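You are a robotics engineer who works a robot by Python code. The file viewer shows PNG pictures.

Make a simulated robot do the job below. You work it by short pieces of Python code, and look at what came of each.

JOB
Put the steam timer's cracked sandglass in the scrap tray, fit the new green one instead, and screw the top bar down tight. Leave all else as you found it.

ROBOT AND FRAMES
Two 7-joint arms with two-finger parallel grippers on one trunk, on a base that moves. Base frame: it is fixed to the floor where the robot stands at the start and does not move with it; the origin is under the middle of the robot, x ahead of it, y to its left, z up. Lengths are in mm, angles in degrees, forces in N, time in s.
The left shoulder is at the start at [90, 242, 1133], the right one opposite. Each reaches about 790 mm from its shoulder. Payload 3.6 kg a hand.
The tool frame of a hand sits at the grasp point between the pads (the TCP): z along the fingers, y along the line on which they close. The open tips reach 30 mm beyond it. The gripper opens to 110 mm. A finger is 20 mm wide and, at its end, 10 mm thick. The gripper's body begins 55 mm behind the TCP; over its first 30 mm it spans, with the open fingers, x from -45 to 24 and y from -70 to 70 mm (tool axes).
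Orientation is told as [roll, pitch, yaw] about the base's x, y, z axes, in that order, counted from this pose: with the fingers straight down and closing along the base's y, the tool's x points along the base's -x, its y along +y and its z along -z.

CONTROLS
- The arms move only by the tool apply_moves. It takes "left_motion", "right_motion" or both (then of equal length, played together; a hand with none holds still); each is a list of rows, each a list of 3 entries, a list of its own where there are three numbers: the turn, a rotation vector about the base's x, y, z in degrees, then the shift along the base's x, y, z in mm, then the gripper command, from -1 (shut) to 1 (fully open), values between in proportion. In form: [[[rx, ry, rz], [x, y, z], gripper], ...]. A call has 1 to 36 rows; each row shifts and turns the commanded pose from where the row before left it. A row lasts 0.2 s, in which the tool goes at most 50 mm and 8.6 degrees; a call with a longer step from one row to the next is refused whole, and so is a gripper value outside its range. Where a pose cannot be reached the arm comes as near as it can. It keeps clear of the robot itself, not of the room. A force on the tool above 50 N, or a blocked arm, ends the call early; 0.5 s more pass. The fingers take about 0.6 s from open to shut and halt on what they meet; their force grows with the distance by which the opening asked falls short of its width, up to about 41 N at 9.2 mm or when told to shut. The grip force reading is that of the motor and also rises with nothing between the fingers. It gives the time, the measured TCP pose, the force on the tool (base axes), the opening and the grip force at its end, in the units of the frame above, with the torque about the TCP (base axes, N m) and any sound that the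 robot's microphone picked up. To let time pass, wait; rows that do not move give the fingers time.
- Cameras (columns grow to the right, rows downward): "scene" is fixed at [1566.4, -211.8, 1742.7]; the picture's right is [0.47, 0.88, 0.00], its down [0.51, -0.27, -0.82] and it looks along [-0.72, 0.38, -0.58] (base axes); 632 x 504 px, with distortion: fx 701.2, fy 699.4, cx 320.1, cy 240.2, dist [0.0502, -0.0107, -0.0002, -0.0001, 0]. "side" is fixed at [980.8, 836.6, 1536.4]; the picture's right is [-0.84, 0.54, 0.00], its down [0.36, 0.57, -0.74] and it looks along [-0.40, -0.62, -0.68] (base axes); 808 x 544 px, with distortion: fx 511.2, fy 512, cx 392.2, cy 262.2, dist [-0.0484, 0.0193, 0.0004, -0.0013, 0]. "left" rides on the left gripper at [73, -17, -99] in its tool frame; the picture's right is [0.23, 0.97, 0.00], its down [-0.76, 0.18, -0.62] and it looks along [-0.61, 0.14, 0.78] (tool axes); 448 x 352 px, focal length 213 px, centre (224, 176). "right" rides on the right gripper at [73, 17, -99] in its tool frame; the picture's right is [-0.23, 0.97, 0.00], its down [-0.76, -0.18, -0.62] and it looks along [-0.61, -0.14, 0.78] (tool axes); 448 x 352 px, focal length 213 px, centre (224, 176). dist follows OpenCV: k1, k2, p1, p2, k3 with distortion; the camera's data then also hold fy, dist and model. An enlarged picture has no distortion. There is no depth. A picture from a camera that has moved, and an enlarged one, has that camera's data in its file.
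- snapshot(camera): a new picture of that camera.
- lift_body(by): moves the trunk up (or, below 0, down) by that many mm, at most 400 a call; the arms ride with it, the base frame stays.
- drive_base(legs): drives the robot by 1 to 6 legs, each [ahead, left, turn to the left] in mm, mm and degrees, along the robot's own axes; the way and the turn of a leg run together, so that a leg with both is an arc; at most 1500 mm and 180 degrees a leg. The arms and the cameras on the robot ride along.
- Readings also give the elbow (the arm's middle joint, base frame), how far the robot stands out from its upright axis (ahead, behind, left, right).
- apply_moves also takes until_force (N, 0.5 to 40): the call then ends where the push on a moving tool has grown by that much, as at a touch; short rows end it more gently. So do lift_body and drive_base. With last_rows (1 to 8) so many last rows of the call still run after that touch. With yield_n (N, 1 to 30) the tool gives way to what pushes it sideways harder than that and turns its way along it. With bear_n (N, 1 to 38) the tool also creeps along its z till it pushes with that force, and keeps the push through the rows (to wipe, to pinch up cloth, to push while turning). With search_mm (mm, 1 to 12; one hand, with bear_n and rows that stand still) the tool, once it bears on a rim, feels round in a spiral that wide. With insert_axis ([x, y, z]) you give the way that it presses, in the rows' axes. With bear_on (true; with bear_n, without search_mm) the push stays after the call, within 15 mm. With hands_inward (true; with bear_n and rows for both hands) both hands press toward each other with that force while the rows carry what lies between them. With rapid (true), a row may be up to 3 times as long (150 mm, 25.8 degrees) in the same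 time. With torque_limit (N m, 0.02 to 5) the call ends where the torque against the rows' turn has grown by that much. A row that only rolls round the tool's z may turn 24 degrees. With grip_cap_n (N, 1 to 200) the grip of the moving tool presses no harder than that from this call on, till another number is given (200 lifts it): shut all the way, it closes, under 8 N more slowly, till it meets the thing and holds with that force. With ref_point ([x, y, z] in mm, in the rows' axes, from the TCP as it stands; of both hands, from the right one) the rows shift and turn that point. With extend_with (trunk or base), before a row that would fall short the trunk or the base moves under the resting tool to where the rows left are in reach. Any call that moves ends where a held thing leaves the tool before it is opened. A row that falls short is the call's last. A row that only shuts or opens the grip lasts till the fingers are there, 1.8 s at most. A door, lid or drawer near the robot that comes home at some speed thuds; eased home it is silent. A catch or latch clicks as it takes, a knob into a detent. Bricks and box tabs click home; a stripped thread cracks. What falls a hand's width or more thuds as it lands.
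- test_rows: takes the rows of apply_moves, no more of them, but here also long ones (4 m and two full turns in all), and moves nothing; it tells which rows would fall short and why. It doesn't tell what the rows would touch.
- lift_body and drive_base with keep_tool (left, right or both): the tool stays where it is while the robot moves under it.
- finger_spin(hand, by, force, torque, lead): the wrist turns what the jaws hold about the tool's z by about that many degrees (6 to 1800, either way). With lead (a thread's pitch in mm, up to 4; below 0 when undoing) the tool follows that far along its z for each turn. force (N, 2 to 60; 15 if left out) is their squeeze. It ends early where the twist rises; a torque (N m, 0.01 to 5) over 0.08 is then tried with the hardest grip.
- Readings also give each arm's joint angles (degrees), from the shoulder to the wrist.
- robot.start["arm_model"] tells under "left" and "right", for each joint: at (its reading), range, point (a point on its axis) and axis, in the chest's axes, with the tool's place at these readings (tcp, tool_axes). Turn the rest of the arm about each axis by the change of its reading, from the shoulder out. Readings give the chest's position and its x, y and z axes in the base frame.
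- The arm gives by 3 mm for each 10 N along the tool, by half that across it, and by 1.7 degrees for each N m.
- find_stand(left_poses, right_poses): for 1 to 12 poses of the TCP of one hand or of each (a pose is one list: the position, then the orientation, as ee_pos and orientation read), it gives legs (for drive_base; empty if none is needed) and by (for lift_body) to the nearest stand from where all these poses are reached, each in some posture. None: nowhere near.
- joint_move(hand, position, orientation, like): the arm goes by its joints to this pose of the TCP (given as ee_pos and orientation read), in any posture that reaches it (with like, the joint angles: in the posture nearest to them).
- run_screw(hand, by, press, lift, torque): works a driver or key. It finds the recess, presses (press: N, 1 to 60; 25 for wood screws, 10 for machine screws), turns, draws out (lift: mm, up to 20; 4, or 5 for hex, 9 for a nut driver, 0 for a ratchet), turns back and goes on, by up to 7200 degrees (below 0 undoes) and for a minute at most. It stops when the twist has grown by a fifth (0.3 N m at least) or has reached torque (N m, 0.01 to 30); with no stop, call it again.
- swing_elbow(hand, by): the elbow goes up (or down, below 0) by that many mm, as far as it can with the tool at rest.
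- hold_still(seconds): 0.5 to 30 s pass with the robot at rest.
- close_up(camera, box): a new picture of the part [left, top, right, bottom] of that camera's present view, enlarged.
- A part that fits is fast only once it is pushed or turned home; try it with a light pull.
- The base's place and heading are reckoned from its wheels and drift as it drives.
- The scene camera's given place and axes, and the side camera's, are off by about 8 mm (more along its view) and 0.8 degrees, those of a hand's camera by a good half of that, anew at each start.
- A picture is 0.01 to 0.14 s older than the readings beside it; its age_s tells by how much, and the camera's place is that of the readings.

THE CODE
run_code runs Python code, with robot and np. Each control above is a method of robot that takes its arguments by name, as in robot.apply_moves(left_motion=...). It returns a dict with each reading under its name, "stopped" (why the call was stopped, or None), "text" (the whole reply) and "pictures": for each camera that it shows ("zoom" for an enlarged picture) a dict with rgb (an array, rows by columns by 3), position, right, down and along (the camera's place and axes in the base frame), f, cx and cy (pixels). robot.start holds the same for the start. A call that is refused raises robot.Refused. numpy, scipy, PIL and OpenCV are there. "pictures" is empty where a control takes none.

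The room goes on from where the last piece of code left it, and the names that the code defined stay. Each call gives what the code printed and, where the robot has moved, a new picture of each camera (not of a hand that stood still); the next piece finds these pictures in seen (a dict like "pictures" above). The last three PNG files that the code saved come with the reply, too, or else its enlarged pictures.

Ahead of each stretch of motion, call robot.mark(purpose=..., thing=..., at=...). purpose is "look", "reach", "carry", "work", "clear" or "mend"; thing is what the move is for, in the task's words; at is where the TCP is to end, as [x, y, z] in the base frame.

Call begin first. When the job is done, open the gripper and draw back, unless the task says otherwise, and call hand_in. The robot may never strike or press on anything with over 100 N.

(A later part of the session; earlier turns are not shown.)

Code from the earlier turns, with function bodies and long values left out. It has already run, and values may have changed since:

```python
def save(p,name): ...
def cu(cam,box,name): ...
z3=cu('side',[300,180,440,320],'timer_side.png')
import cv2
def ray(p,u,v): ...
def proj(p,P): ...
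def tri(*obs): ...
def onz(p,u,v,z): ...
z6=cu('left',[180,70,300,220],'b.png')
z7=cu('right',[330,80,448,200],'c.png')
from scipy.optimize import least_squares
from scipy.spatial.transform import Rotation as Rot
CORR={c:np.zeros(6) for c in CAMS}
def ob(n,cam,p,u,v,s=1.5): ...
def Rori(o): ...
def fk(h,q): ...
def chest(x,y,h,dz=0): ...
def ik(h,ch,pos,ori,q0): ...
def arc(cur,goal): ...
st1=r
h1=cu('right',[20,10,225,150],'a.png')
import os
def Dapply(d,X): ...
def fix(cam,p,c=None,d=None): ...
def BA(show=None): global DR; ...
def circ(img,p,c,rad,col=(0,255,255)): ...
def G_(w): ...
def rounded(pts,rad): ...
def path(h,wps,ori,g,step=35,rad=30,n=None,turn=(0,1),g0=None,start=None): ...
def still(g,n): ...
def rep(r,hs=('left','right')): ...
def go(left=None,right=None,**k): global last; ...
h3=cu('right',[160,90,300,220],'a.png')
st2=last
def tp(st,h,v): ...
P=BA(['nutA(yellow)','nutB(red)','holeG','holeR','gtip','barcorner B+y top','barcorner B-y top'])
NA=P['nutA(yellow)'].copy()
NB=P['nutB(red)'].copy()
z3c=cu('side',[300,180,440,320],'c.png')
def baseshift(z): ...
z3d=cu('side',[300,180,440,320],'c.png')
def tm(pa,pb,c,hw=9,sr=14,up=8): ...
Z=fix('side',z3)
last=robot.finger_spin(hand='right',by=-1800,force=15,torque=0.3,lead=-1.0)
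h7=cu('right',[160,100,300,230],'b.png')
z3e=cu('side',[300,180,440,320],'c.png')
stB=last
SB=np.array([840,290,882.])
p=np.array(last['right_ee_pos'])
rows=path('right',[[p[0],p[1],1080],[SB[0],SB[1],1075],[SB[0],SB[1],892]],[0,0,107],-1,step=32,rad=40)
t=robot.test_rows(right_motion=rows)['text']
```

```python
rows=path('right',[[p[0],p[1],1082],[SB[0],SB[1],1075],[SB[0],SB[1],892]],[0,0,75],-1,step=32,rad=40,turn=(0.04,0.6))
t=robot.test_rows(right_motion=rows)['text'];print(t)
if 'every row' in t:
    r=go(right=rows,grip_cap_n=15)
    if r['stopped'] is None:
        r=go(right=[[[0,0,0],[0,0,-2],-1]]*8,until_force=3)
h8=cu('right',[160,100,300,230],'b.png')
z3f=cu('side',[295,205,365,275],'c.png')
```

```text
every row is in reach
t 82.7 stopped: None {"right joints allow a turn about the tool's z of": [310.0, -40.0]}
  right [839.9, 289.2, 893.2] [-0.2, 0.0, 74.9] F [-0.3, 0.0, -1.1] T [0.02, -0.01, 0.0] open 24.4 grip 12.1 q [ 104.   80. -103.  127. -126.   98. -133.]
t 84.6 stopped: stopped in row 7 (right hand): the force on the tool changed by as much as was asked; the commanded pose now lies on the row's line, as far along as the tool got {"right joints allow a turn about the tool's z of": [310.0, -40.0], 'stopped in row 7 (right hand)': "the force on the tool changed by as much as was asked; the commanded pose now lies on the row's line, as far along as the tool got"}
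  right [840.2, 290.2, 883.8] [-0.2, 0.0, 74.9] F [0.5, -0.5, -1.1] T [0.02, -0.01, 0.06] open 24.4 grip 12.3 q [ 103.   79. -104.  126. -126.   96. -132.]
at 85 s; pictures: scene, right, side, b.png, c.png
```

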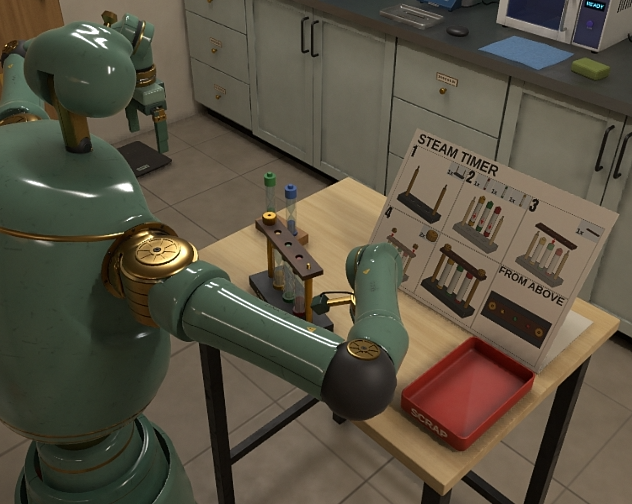

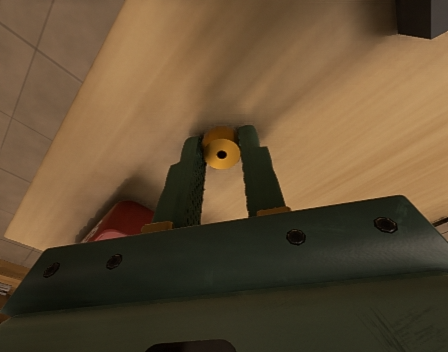

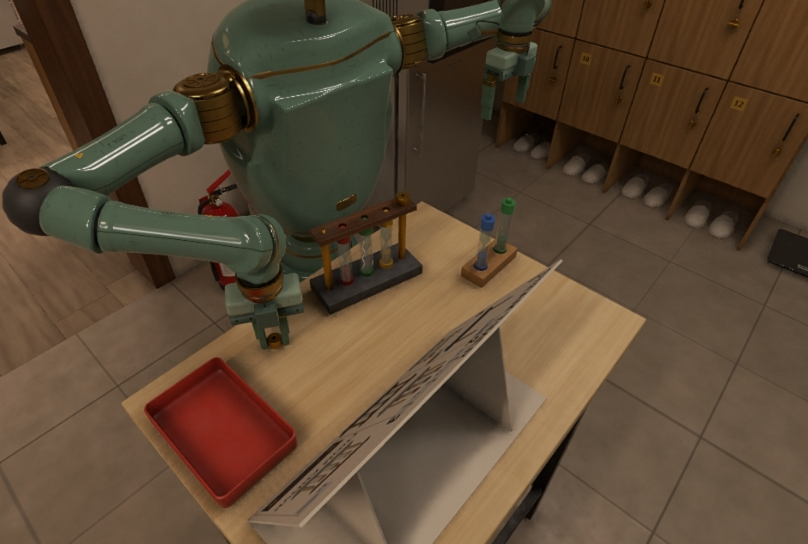

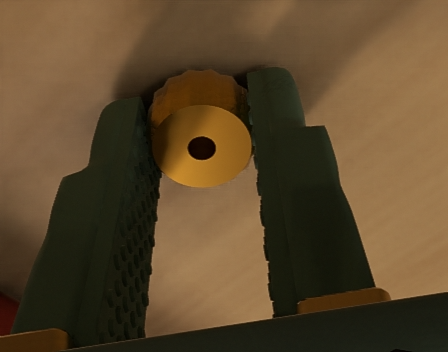

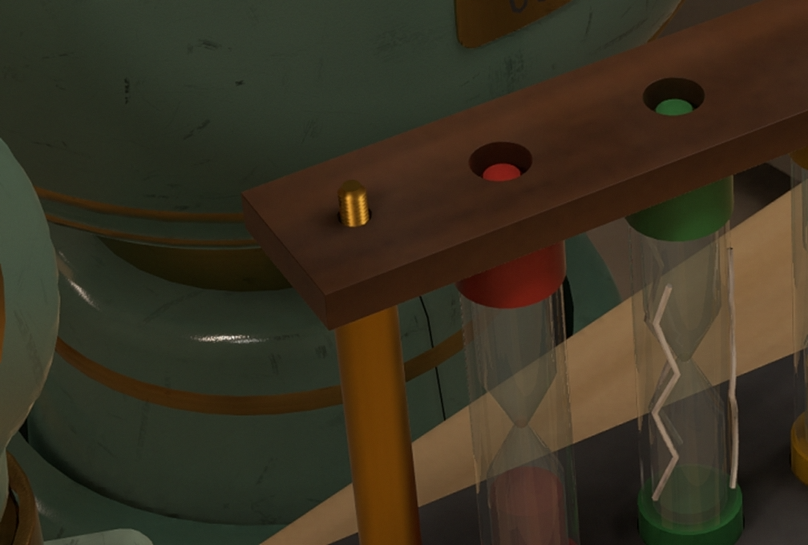

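```python
stSB=last;SB=np.array([840,289.8,883.5])
robot.mark(purpose='clear',thing='top bar nut at the red end',at=[838,285,1070])
r=go(right=still(G_(40),1)+path('right',[[840,290,960],[838,285,1070]],None,G_(40),step=40))
NA=NA+[0.7,0,0]
robot.mark(purpose='reach',thing='top bar nut at the yellow end',at=[float(NA[0]),float(NA[1]),1035])
rows=path('left',[[NA[0]-40,NA[1]-15,1085],[NA[0],NA[1],1062]],[0,0,2],G_(42),g0=1)
t=robot.test_rows(left_motion=rows)['text'];print(t)
if 'every row' in t:
    r=go(left=rows)
    k1=cu('left',[155,90,295,220],'a.png');g7=cu('side',[360,130,460,230],'b.png')
```

```text
t 86.9 stopped: None {"right joints allow a turn about the tool's z of": [340.0, -20.0]}
  right [838.1, 284.0, 1068.3] [-0.1, 0.0, 74.9] F [-0.2, 0.1, -0.2] T [0.01, -0.01, -0.01] open 39.8 grip 0.1 q [ 124.   77.  -90.  123. -123.  134. -152.]
every row is in reach
t 91.2 stopped: None {"left joints allow a turn about the tool's z of": [240.0, -180.0]}
  left [558.0, 229.8, 1062.3] [-0.4, 0.1, 2.1] F [0.6, -0.3, 0.5] T [0.02, 0.0, 0.01] open 42.0 grip 0.1 q [ 106.   -1.  -73.   93.  147. -136.   44.]
at 91 s; pictures: scene, right, left, side, a.png, b.png
```

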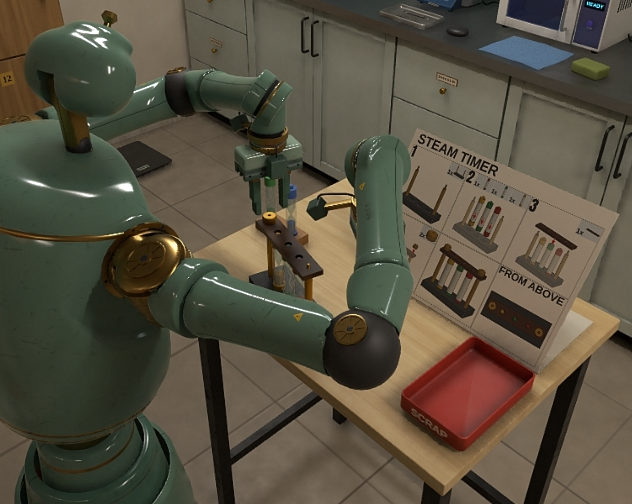

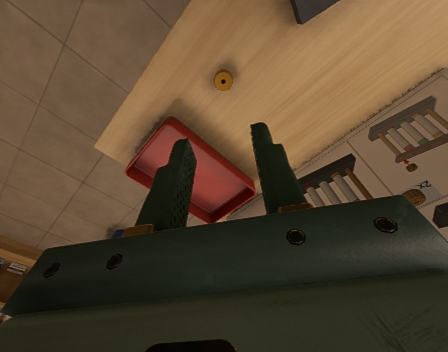

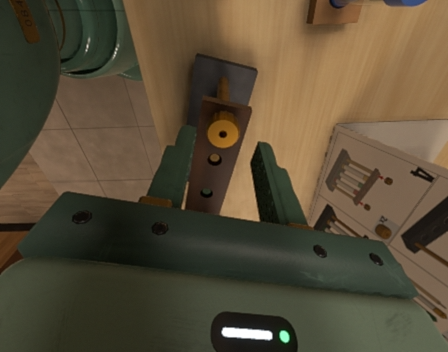

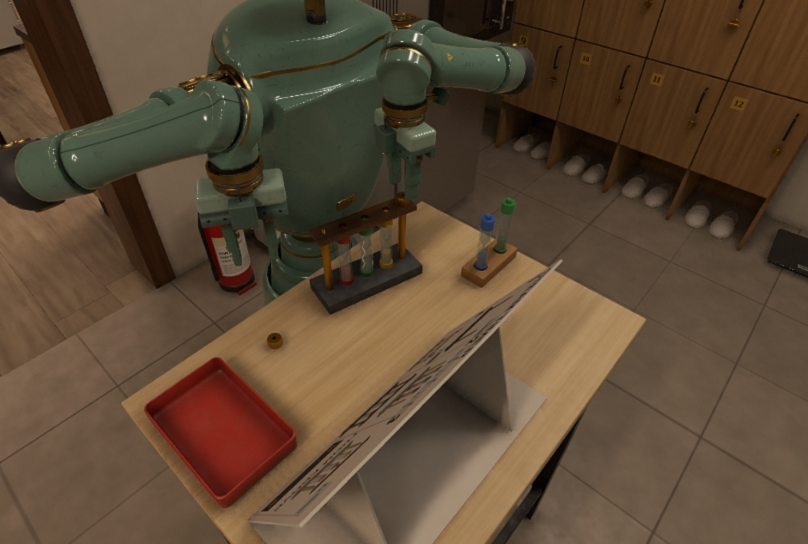

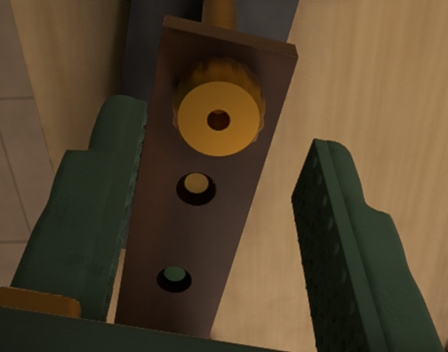

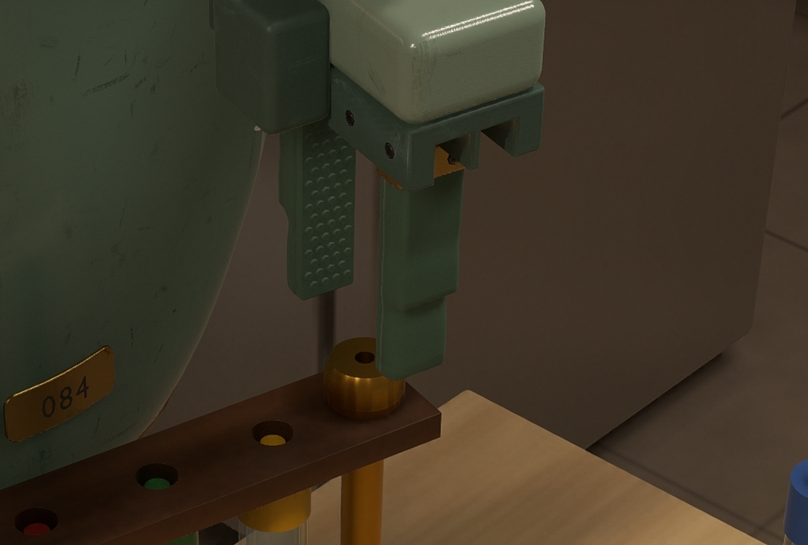

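```python
def mountR(h,pairs):
    return Rot.from_matrix([Rori(st[h+'_orientation']).T@np.array([p['right'],p['down'],p['along']]).T for st,p in pairs]).mean().as_matrix()
MR={'right':mountR('right',[(robot.start,z7),(st1,h1),(st2,h3),(stB,h7),(stSB,h8)]),'left':mountR('left',[(robot.start,z6),(last,k1)])}
print(np.round(MR['right'].T*1000),np.round(MR['left'].T*1000))
MP={'right':np.array([73,17,-99.]),'left':np.array([73,-17,-99.])}
TC={h:CORR[h].copy() for h in MP}
def tcam(h,p,c=None):
    c=TC[h] if c is None else c
    q={k:p[k] for k in('f','cx','cy')};R=MR[h]@Rot.from_rotvec(np.radians(c[:3])).as_matrix()
    q['right'],q['down'],q['along']=R.T;q['position']=MP[h]+MR[h]@c[3:];return q
FO=[('left',k1,(147,101),1,-1,42),('left',k1,(314,139),1,1,42),('left',k1,(292,199),-1,1,42),('left',z6,(371,190),1,1,110),('left',z6,(346,238),-1,1,110),
('right',h3,(100,133),1,-1,45.9),('right',h3,(124,196),-1,-1,45.9),('right',h3,(291,91),1,1,45.9),('right',z7,(34,96),1,1,110),('right',z7,(34,176),-1,1,110),('right',h1,(262,325),1,-1,110),
('right',h8,(141,97),1,-1,24.4),('right',h8,(247,71),1,1,24.4)]
def resT(x):
    C={'left':x[:6],'right':x[6:12]};r=[]
    for h,p,uv,sx,sy,w in FO: r+=list((proj(tcam(h,p,C[h]),[sx*(10+x[13]),sy*(w/2+x[12]),30+x[14]])-uv)/1.5)
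    r+=list((proj(tcam('right',h8,C['right']),[0,0,16])-[202,147.5])/3)
    for h in C: r+=list((C[h]-CORR[h])/[.15,.15,.3,2,2,3])
    return np.array(r+[x[12]/2,x[13]/.5,x[14]/.5])
s=least_squares(resT,np.r_[CORR['left'],CORR['right'],0,0,0]);TC={'left':s.x[:6],'right':s.x[6:12]};print(TC,s.x[12:],s.fun.round(1))
print('right nut in tool',onz(tcam('right',h8),202,147.5,16),' first approach',onz(tcam('right',h3),199.5,115.5,46.5))
print('left: nutA in tool',onz(tcam('left',k1),218,120,43),'holeY',onz(tcam('left',k1),196,189,59),'holeG',onz(tcam('left',k1),174,279,59))
print('world by left cam',onz(fix('left',k1),218,120,1019.3),'side',onz(fix('side',g7),365,357,1019.3))
```

```text
[[-228.  974.   -0.]
 [-761. -178. -624.]
 [-607. -142.  782.]] [[ 227.  974.   -0.]
 [-761.  177. -624.]
 [-607.  141.  782.]]
{'left': array([ 0.06,  0.16, -0.19, -0.92, -0.55, -4.63]), 'right': array([-0.19,  0.06,  0.17,  1.08, -0.66,  2.74])} [ 0.88 -0.23 -0.18] [-0.1  0.8  0.3 -0.5 -0.3 -0.3  0.7 -0.5 -0.5  0.2 -0.5 -0.3  0.3 -0.
  0.5 -0.   0.1 -0.8 -0.4 -0.4 -0.1 -0.3  0.1 -0.4 -0.2  1.7  0.2  0.9
  0.2  0.1 -0.5  0.4 -0.9 -0.4  0.1  0.1 -0.4  0.3 -0.2 -0.8  0.4 -0.5
 -0.4]
right nut in tool [ 0.7  0.1 16. ]  first approach [ 0.3 -0.9 46.5]
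left: nutA in tool [ 2.4 -2.1 43. ] holeY [-32.4  -1.7  59. ] holeG [-74.9  -1.4  59. ]
world by left cam [ 557.1  229.5 1019.3] side [ 557.2  228.  1019.3]
at 91 s; pictures: none, as the robot has not moved
```

```python
def rel(d,g,n=4,rv=(0,0,0)):
    w=np.ones(n)
    if n>=4: w[0]=w[-1]=.35;w[1]=w[-2]=.75
    w/=w.sum();return [[(np.array(rv,float)*a).tolist(),(np.array(d,float)*a).tolist(),float(g)] for a in w]
r=go(left=rel([-1.7,-2.2,-27],G_(38)))
k2=cu('left',[155,100,295,230],'a.png')
robot.mark(purpose='work',thing='top bar nut at the yellow end',at=[557,228,1044])
last=robot.finger_spin(hand='left',by=-15,force=20,torque=0.5,lead=-1.0);rep(last,['left'])
k3=cu('left',[155,100,295,230],'b.png')
z3g=cu('side',[300,180,440,320],'c.png');print(baseshift(z3g))
```

```text
t 92.3 stopped: None {"left joints allow a turn about the tool's z of": [240.0, -180.0]}
  left [556.4, 228.9, 1036.0] [-0.4, 0.1, 2.1] F [-0.4, 0.3, -0.3] T [0.01, -0.02, 0.03] open 37.9 grip 0.1 q [ 102.    0.  -74.   96.  143. -134.   44.]
t 95.3 stopped: None {'left_mean force': [-0.1, -0.15, -0.36], 'right_mean force': [0.17, 0.0, 0.02], 'fingers rolled': -15.0, 'strokes': 1}
  left [555.3, 227.0, 1036.6] [-0.2, 0.0, 16.9] F [-0.3, -0.5, 0.5] T [-0.01, -0.01, 0.01] open 38.6 grip 0.0 q [ 109.    2.  -81.   96.  141. -122.   50.]
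[array([5.8, 1. ]), array([-1.2, -1.1])]
at 95 s; pictures: scene, left, side, a.png, b.png, c.png
```

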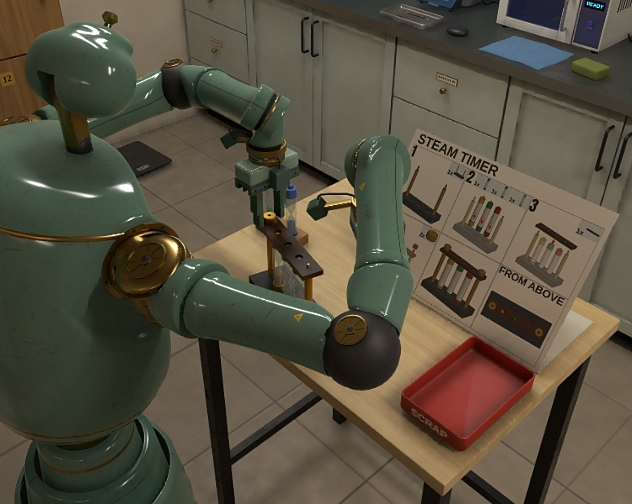

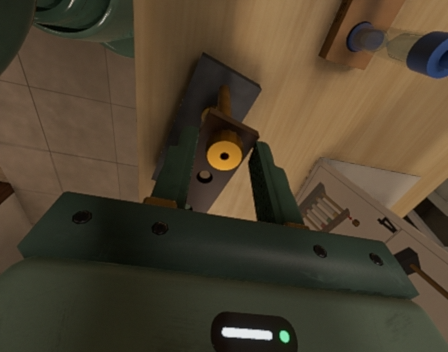

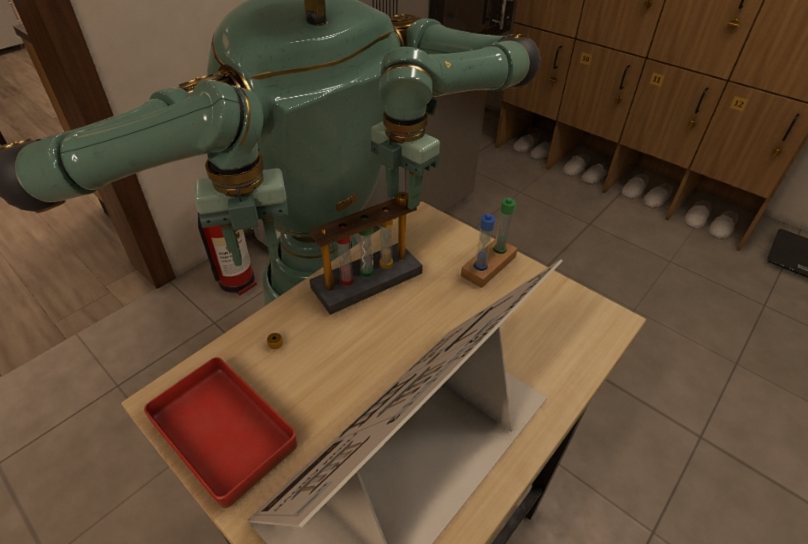

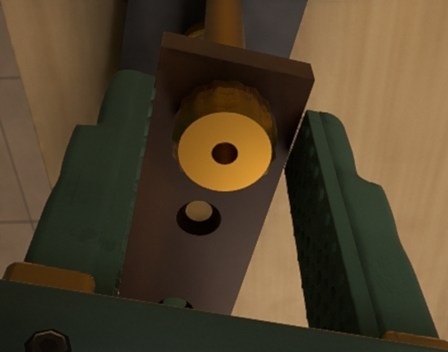

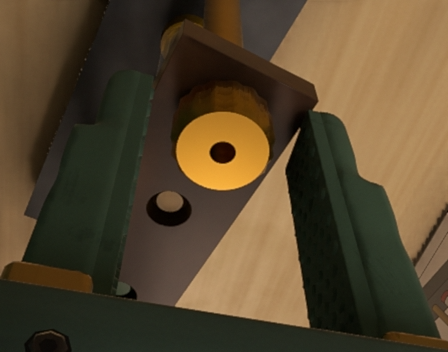

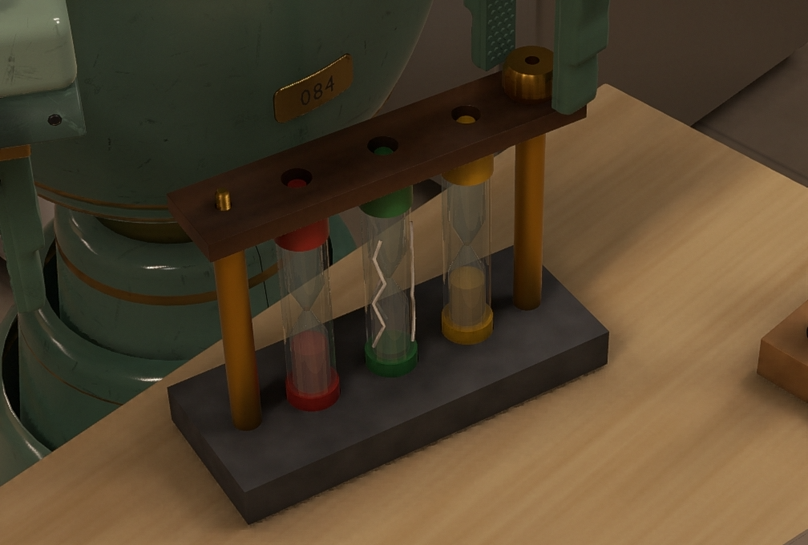

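```python
last=robot.finger_spin(hand='left',by=-1800,force=15,torque=0.3,lead=-1.0);rep(last,['left'])
k4=cu('left',[155,100,295,230],'b.png')
z3h=cu('side',[300,180,440,320],'c.png');print(baseshift(z3h))
```

```text
t 158.9 stopped: it has come off its thread and is still held {'fingers rolled': -1580.0, 'strokes': 10}
  left [556.3, 230.0, 1045.3] [0.2, -0.1, 162.3] F [0.2, 0.5, -0.2] T [0.01, 0.0, 0.01] open 24.8 grip 11.7 q [ 146.   -4. -117.   95.  159.  -77.  156.]
[array([3. , 3.1]), array([1.6, 0.5])]
at 159 s; pictures: scene, left, side, b.png, c.png
```

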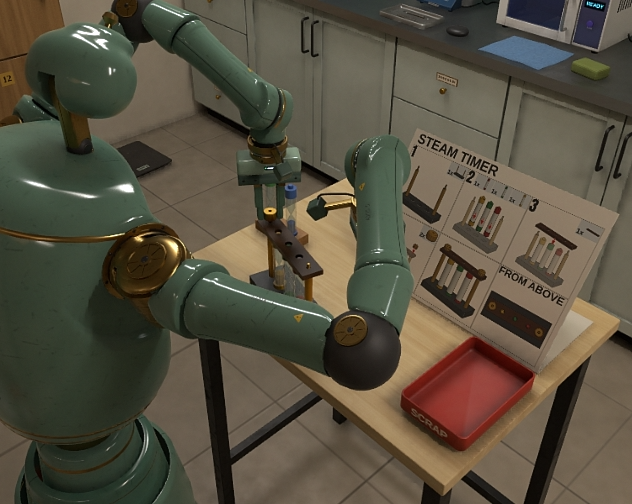

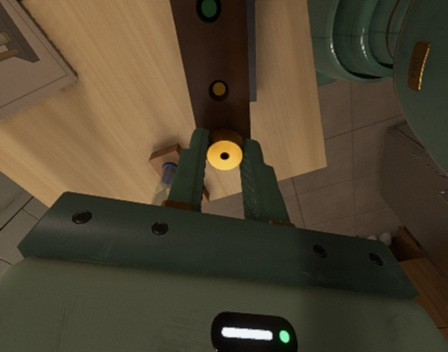

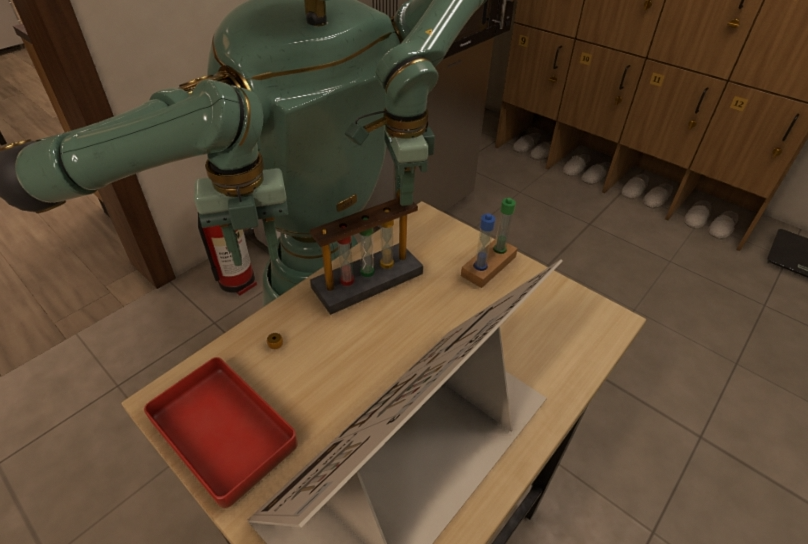

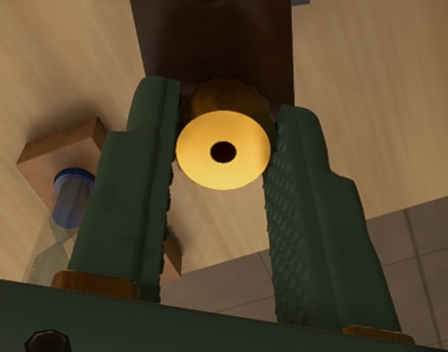

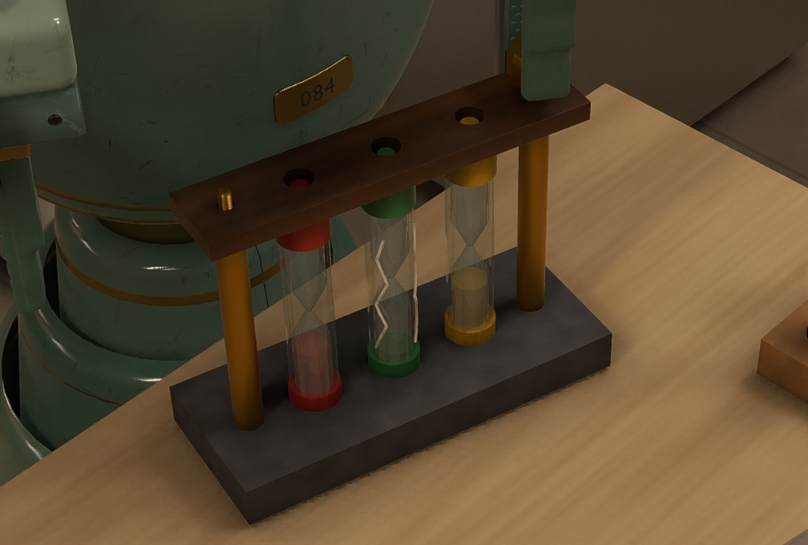

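```python
stA=last
SA=np.array([458,167,883.])
robot.mark(purpose='carry',thing='top bar nut at the yellow end',at=SA.tolist())
p=np.array(last['left_ee_pos'])
rows=path('left',[[p[0],p[1],1082],[SA[0],SA[1],1070],[SA[0],SA[1],890]],[0,0,60],-1,step=32,rad=35,turn=(0.04,0.9))
t=robot.test_rows(left_motion=rows)['text'];print(len(rows),t)
if 'every row' in t:
    r=go(left=rows,grip_cap_n=15)
    if r['stopped'] is None:
        r=go(left=[[[0,0,0],[0,0,-2],-1]]*7,until_force=3)
    k5=cu('left',[155,100,295,230],'b.png')
```

```text
17 every row is in reach
t 162.7 stopped: None {"left joints allow a turn about the tool's z of": [290.0, -140.0]}
  left [458.5, 166.6, 889.7] [-0.2, 0.2, 60.1] F [-0.3, 0.1, -0.4] T [-0.02, 0.0, 0.02] open 24.8 grip 12.2 q [ 109.   20. -108.  122.  114.  -87.   83.]
t 164.2 stopped: stopped in row 5 (left hand): the force on the tool changed by as much as was asked; the commanded pose now lies on the row's line, as far along as the tool got {"left joints allow a turn about the tool's z of": [290.0, -130.0], 'stopped in row 5 (left hand)': "the force on the tool changed by as much as was asked; the commanded pose now lies on the row's line, as far along as the tool got"}
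  left [458.5, 167.8, 883.3] [-0.2, 0.1, 60.1] F [1.2, 0.6, 0.6] T [0.02, 0.0, 0.02] open 24.8 grip 11.9 q [ 108.   20. -108.  122.  113.  -87.   83.]
at 164 s; pictures: scene, left, side, b.png
```

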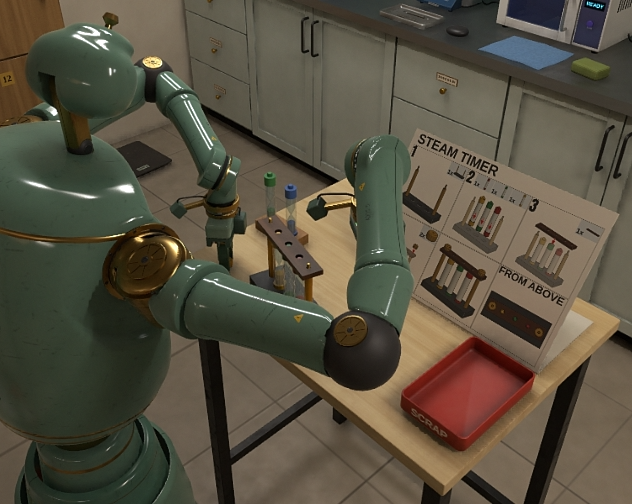

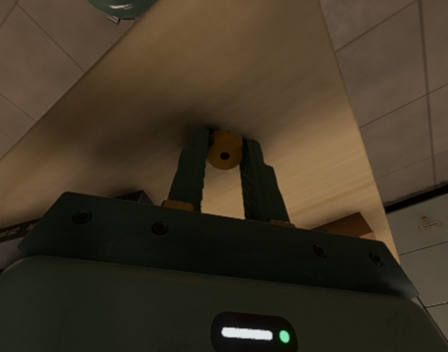

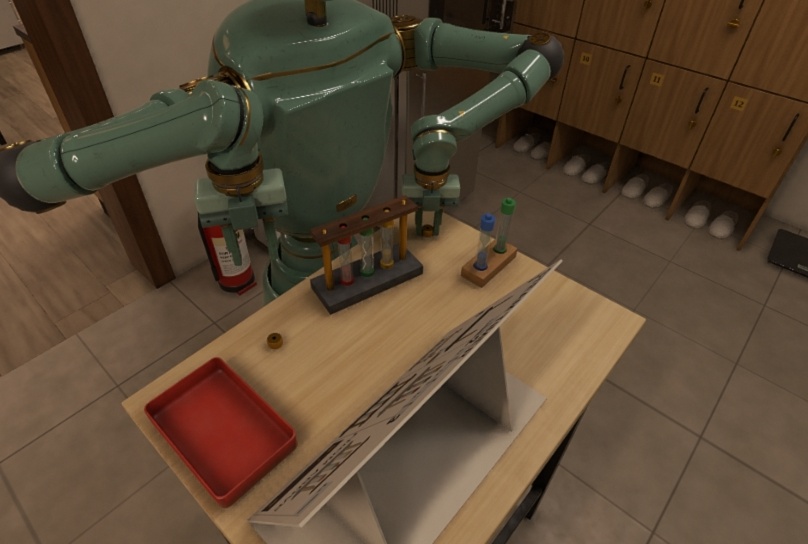

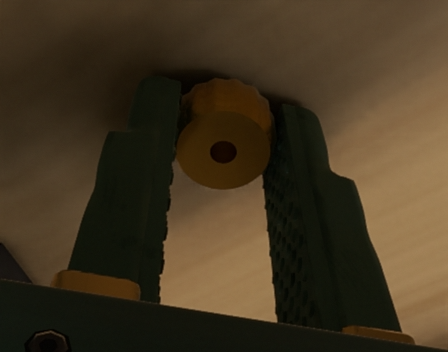

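```python
stSA=last;SA=np.array([458.4,167.2,883.0])
z3i=cu('side',[300,180,440,320],'c.png');Z=fix('side',z3i)
for nm,c in(('holeY',(468,114)),('holeG',(384,144)),('holeR',(296,176))):
    d,v=tm(z3,z3i,c,hw=15,sr=8);print(nm,d,v,onz(Z,*(np.array(c)+d),1003.3)-onz(Z,*c,1003.3)+P[nm])
robot.mark(purpose='clear',thing='top bar nut at the yellow end',at=[458,167,883])
MID=np.array([633.8,231.3,1003.3])
r=go(left=still(G_(40),1))
robot.mark(purpose='reach',thing='top bar',at=[634,231,1012])
rows=path('left',[[SA[0],SA[1],1075],[MID[0]-20,MID[1],1072],[MID[0],MID[1],1050]],[0,0,2],G_(56),g0=G_(40),step=38,rad=55,turn=(0.12,0.95))
t=robot.test_rows(left_motion=rows)['text'];print(len(rows),t)
if 'every row' in t:
    r=go(left=rows)
    k6=cu('left',[110,10,350,225],'b.png')
```

```text
holeY [1.62 1.12] 0.99 [ 591.52  231.04 1003.39]
holeG [1.88 1.5 ] 0.99 [ 634.28  232.46 1003.47]
holeR [2.25 1.88] 0.98 [ 676.81  234.13 1003.22]
t 165.1 stopped: None {'left_mean force': [0.3, -0.02, 0.04], 'right_mean force': [0.42, -0.12, 0.2], "left joints allow a turn about the tool's z of": [290.0, -130.0]}
  left [458.7, 167.3, 883.3] [-0.2, 0.2, 60.1] F [0.2, -0.3, 0.0] T [0.0, 0.03, -0.01] open 40.0 grip 0.0 q [ 108.   20. -108.  122.  113.  -87.   83.]
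12 every row is in reach
t 167.9 stopped: None {"left joints allow a turn about the tool's z of": [230.0, -170.0]}
  left [633.1, 232.5, 1050.5] [0.0, -0.1, 1.7] F [0.5, 0.0, 0.6] T [0.01, -0.02, 0.0] open 54.6 grip 0.0 q [ 119.  -12.  -87.   81.  144. -112.   28.]
at 168 s; pictures: scene, left, side, c.png, b.png
```

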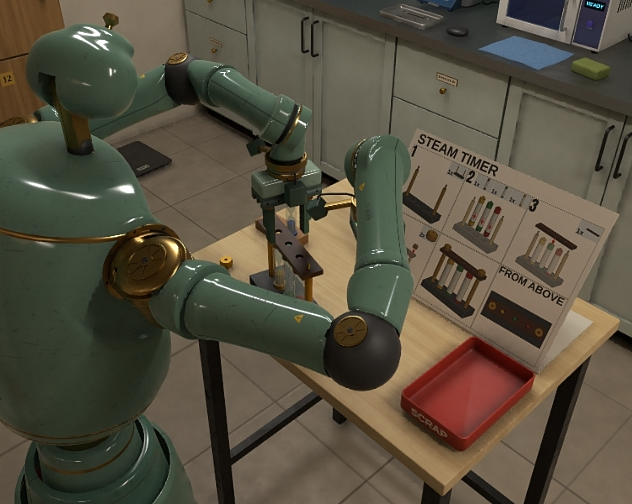

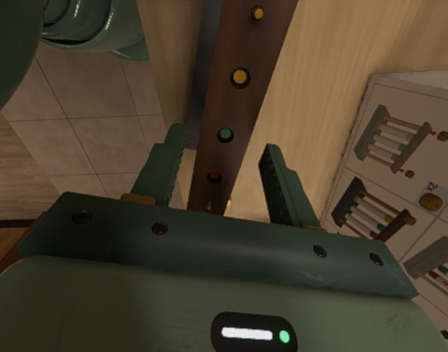

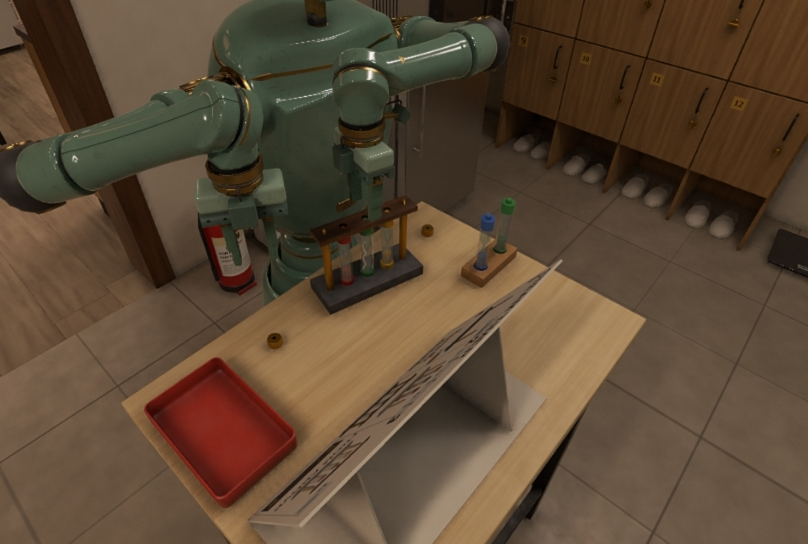

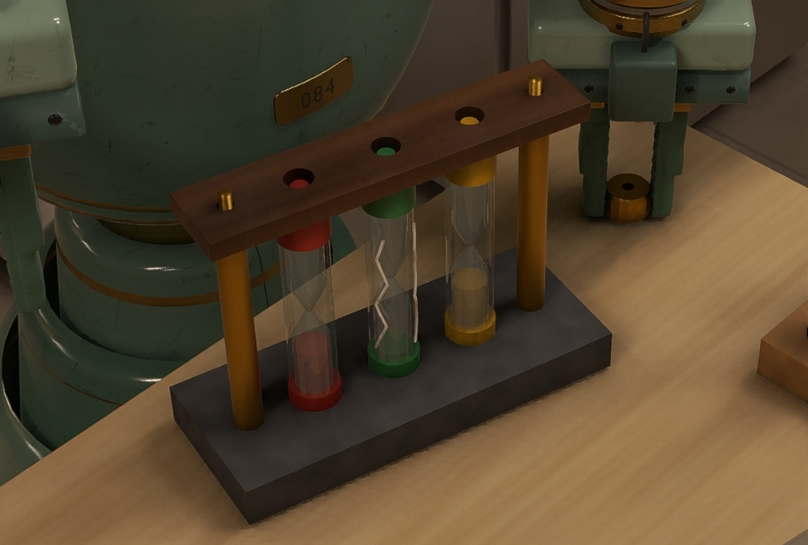

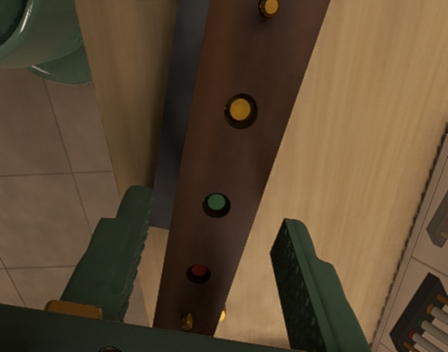

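```python
T=tcam('left',k6)
for uv in((241,111),(216.5,205),(198.5,274)):print(onz(T,*uv,47))
print('edges',onz(T,209,0,47),onz(T,156,320,47),onz(T,330,0,47),onz(T,214,330,47))
print('left nut in tool',onz(tcam('left',k4),223,152,16))
PARK=[300,60,1060]
rows=path('left',[[634,232,1012]],None,-1,n=2)+path('left',[[634,232,1062],PARK],[0,0,40],-1,start=(np.array([634,232,1012.]),[0,0,2]))
print(robot.test_rows(left_motion=rows)['text'])
G=P['gtip']
rows=path('right',[[740,260,1075]],[0,0,2],0)
print(robot.test_rows(right_motion=rows)['text'])
ch=(np.array(last['chest position']),np.array(last['chest axes']).T)
q=last['right_joint angles'];p0=np.array(last['right_ee_pos']);y0=75
for p,yaw in(([634,232,1000],2),([960,400,990],17),([G[0],G[1],1000],17),([G[0],G[1],1040],17),([500,200,1040],2)):
    for s in np.linspace(0,1,9)[1:]: q,e,el=ik('right',ch,p0+(np.array(p)-p0)*s,[0,0,y0+(yaw-y0)*s],q)
    p0=np.array(p);y0=yaw;print(p,q.round(),round(e,1),el.round())
```

```text
[42.9  0.2 47. ]
[ 0.1  0.5 47. ]
[-43.    0.8  47. ]
edges [ 74.1 -20.   47. ] [-84.6 -17.3  47. ] [83.6 19.8 47. ] [-85.2  19.5  47. ]
left nut in tool [ 0.9 -0.4 16. ]
left hand would fall short: row 16 (row 16: joint 4 at its end (1 is at the shoulder); short by 8.0 mm and 1.0 degrees; the last pose is in reach with the trunk moved by -50.0 mm; with extend_with the robot looks for a place from which the rows are in reach)
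every row is in reach
[634, 232, 1000] [ 100.   40.  -75.  128. -128.  127.  -34.] 0.0 [ 915.  266. 1129.]
[960, 400, 990] [ 106.   78.  -87.   93. -130.  121. -120.] 0.0 [1071.  136. 1139.]
[np.float64(376.27304238655864), np.float64(303.3471424968738), 1000] [ 104.   -8.  -81.   62. -134.  123.  -64.] 0.0 [ 658.  250. 1147.]
[np.float64(376.27304238655864), np.float64(303.3471424968738), 1040] [ 109.   -9.  -80.   60. -132.  126.  -68.] 0.0 [ 654.  245. 1174.]
[500, 200, 1040] [ 101.   12.  -71.  110. -136.  138.  -31.] 0.0 [ 762.  283. 1139.]
at 168 s; pictures: scene, side
```

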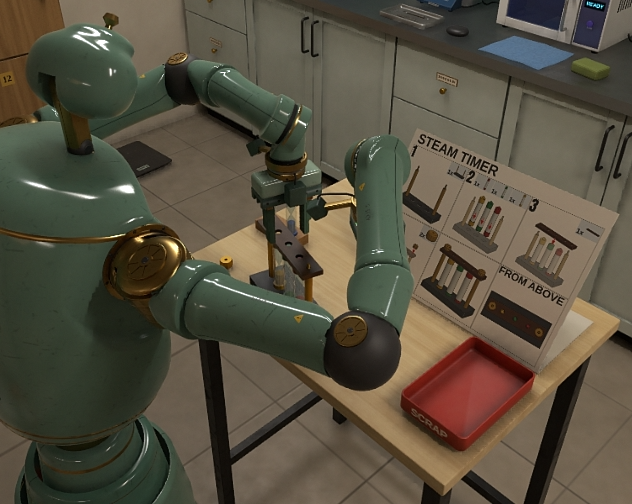

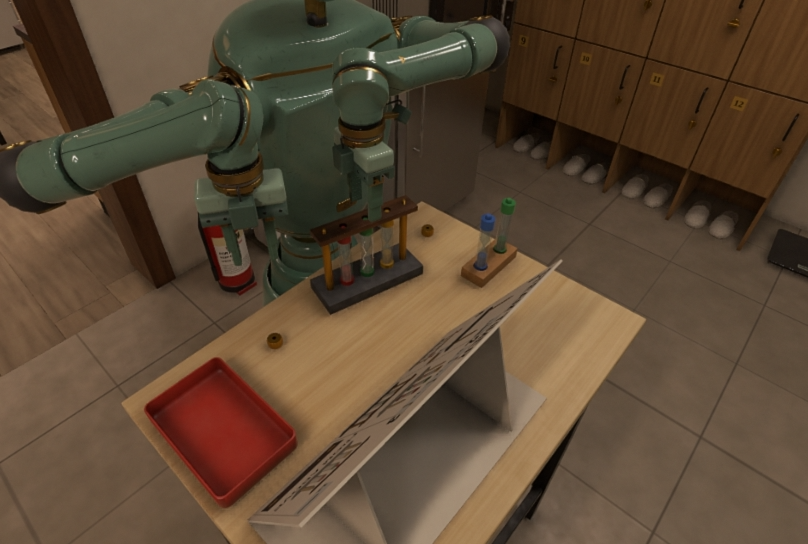

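```python
r=go(left=rel([0.5,0.6,-38],G_(54),n=5,rv=(0,0,0.4))+still(-1,1),grip_cap_n=25)
stBar=last;k7=cu('left',[110,10,350,225],'a.png');z3j=cu('side',[300,180,440,320],'d.png');os.remove('d.png')
robot.mark(purpose='carry',thing='top bar',at=[230,95,1060])
if 36<r['left_opening']<42:
    r=go(left=[[[0,0,0],[0,0,d],-1] for d in(3,5,7,9,8)])
    stBarUp=last;k8=cu('left',[110,10,350,225],'b.png');z3k=cu('side',[300,170,440,310],'c.png')
```

```text
t 170.3 stopped: None {"left joints allow a turn about the tool's z of": [230.0, -170.0]}
  left [633.4, 231.1, 1009.2] [0.2, -0.1, 2.3] F [-0.4, 1.1, -0.5] T [0.05, -0.02, 0.1] open 39.6 grip 24.9 q [ 114.  -12.  -89.   84.  137. -109.   29.]
t 171.8 stopped: None {"left joints allow a turn about the tool's z of": [240.0, -170.0]}
  left [633.6, 231.2, 1042.8] [0.2, 0.0, 2.3] F [-0.6, -0.6, -0.3] T [0.03, -0.02, 0.01] open 39.6 grip 24.8 q [ 118.  -12.  -86.   82.  142. -112.   29.]
at 172 s; pictures: scene, left, side, a.png, b.png, c.png
```

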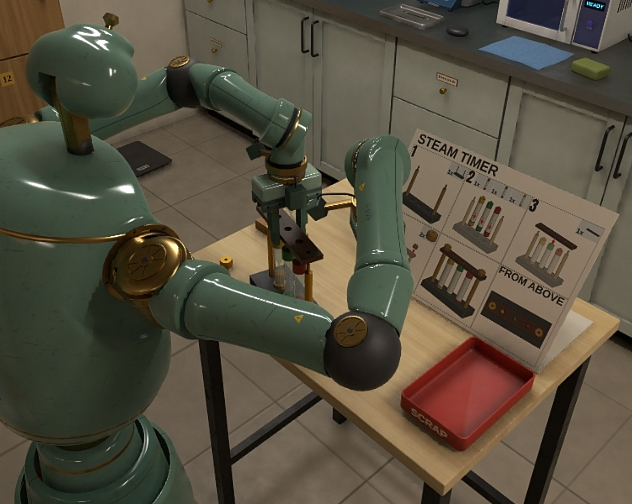

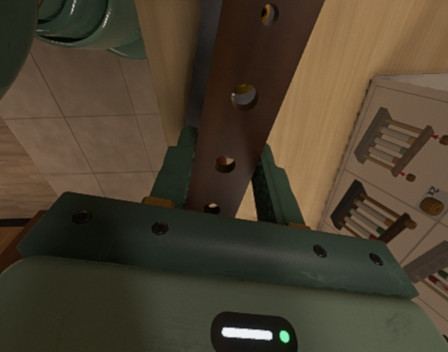

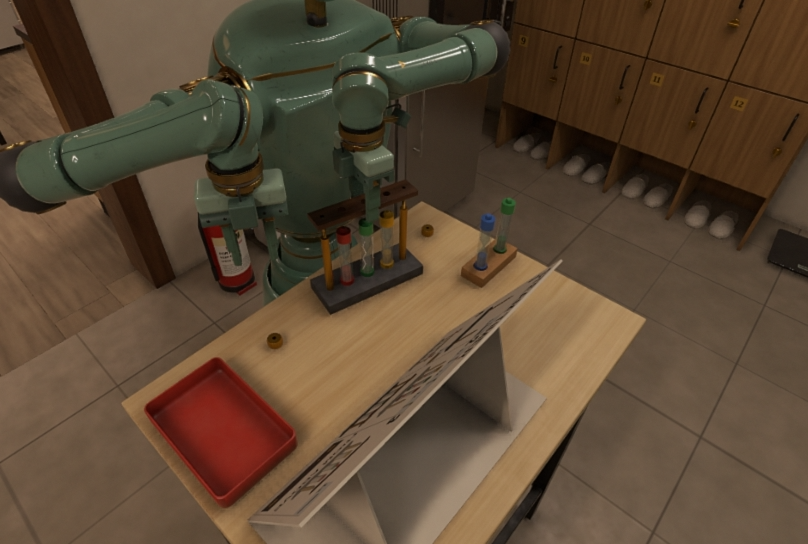

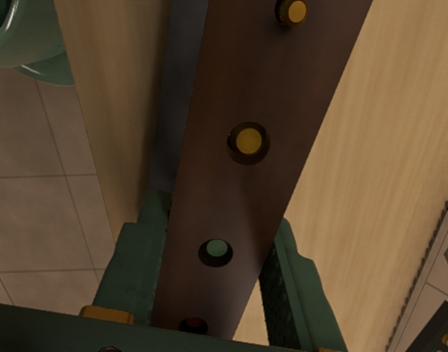

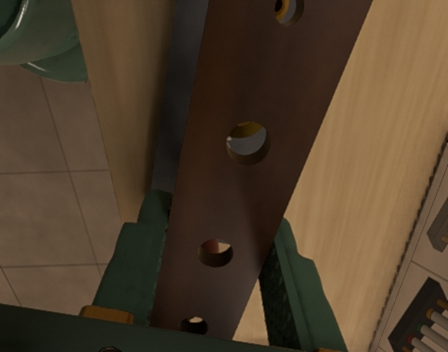

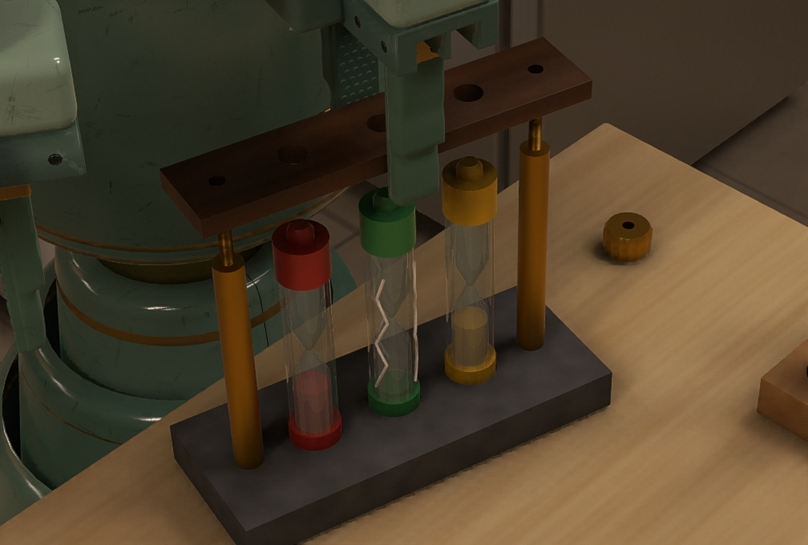

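```python
p=np.array(last['left_ee_pos'])
barrows=path('left',[[p[0]-5,p[1]-3,1066],[230,95,1062]],[0,0,45],-1,step=38,rad=30,turn=(0.1,1))
t=robot.test_rows(left_motion=barrows)['text'];print(len(barrows),t)
if 'every row' in t:
    r=go(left=barrows)
    robot.mark(purpose='reach',thing='cracked sandglass',at=[634,232,1001])
    rows=path('right',[[655,238,1068],[634,232,1043]],[0,0,2],G_(40),step=32)
    t=robot.test_rows(right_motion=rows)['text'];print(len(rows),t)
    z3m=cu('side',[300,180,440,320],'c.png')
    if 'every row' in t:
        r=go(right=rows)
        m1=cu('right',[130,40,310,200],'b.png')
```

```text
14 every row is in reach
t 175.2 stopped: None {"left joints allow a turn about the tool's z of": [230.0, -140.0]}
  left [231.7, 95.6, 1062.0] [0.1, -0.2, 44.8] F [0.7, 0.2, -1.0] T [0.03, 0.0, 0.05] open 39.6 grip 24.8 q [ 133.   71.  -97.  134.  156. -123.   47.]
11 every row is in reach
t 177.8 stopped: None {"right joints allow a turn about the tool's z of": [230.0, -140.0]}
  right [633.6, 231.5, 1043.6] [0.0, -0.2, 1.6] F [0.3, -0.1, 0.1] T [0.0, 0.03, 0.04] open 39.8 grip 0.0 q [ 106.   39.  -73.  126. -123.  131.  -36.]
at 178 s; pictures: scene, right, left, side, c.png, b.png
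```

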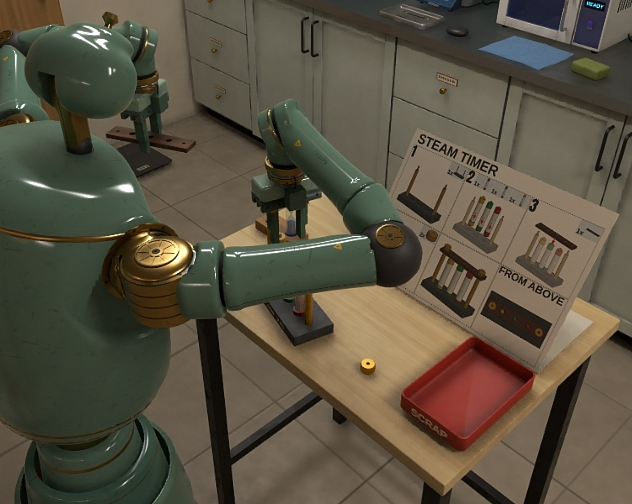

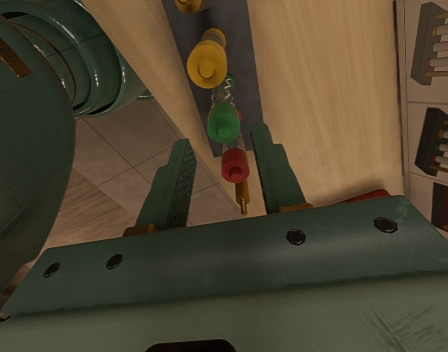

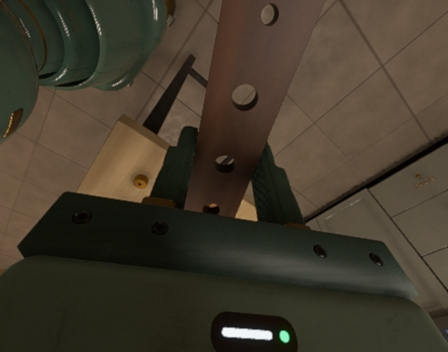

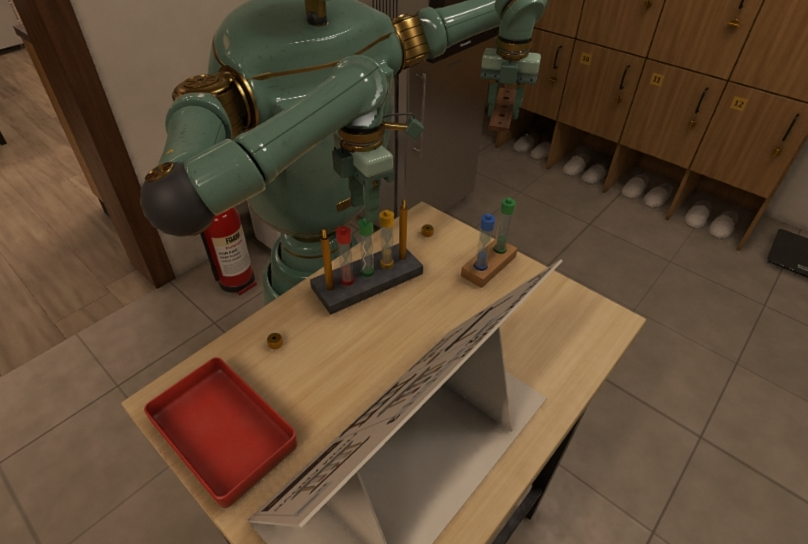

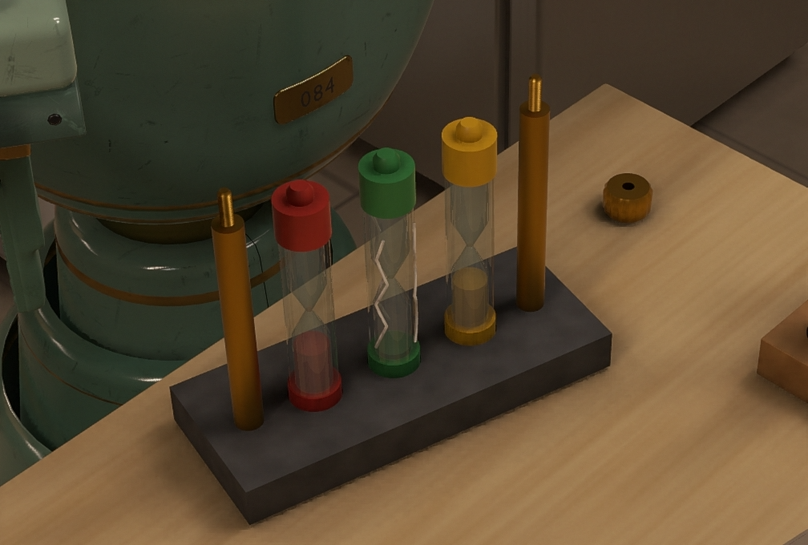

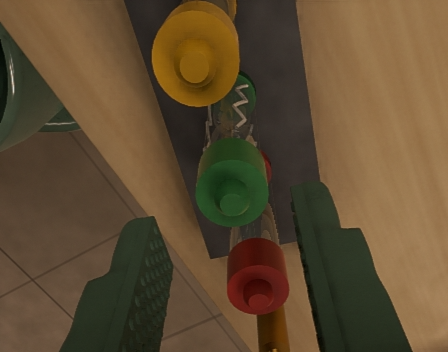

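```python
T=tcam('right',m1);Z=fix('side',z3m)
print(tri((fix('right',m1),233,203),(Z,386,153)),tri((fix('right',m1),195,67),(Z,469,122)))
a=onz(T,231.5,193,50.5);b=onz(T,233,203,42.5);print(a,b)
o=(a+b)/2-[0.5,0,0];d=Rori(last['right_orientation'])@[o[0],o[1],0];print(d)
assert np.linalg.norm(d)<4
r=go(right=rel([d[0],d[1],-42],G_(38),n=5,rv=(0,0.1,0.3))+still(-1,1),grip_cap_n=14)
stOld=last;m2=cu('right',[160,100,300,230],'a.png');m2f=cu('right',[130,0,310,200],'d.png');os.remove('d.png');z3n=cu('side',[300,180,440,320],'c.png')
robot.mark(purpose='carry',thing='cracked sandglass',at=[964,408,990])
if 20<r['right_opening']<26:
    r=go(right=[[[0,0,0],[0,0,d],-1] for d in(4,7,9,8)])
    stOldUp=last;m3=cu('right',[130,40,310,200],'b.png')
```

```text
(array([633.8, 231.9, 998.9]), [0.0, 0.0]) (array([591.4, 230.3, 999.2]), [0.3, 0.3])
[ 1.8  1.3 50.5] [ 2.   1.9 42.5]
[-1.44  1.56 -0.  ]
t 180.4 stopped: None {"right joints allow a turn about the tool's z of": [230.0, -150.0]}
  right [631.3, 233.6, 1001.1] [-0.1, 0.1, 2.2] F [-0.3, -0.4, 0.5] T [0.02, -0.02, 0.03] open 23.8 grip 11.3 q [ 100.   40.  -76.  128. -127.  126.  -34.]
t 181.7 stopped: None {"right joints allow a turn about the tool's z of": [230.0, -140.0]}
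  right [633.2, 233.3, 1029.4] [0.0, 0.1, 2.2] F [-0.4, -0.2, 1.3] T [-0.02, -0.02, -0.02] open 23.8 grip 10.9 q [ 104.   40.  -74.  126. -124.  128.  -36.]
at 182 s; pictures: scene, right, side, a.png, c.png, b.png
```

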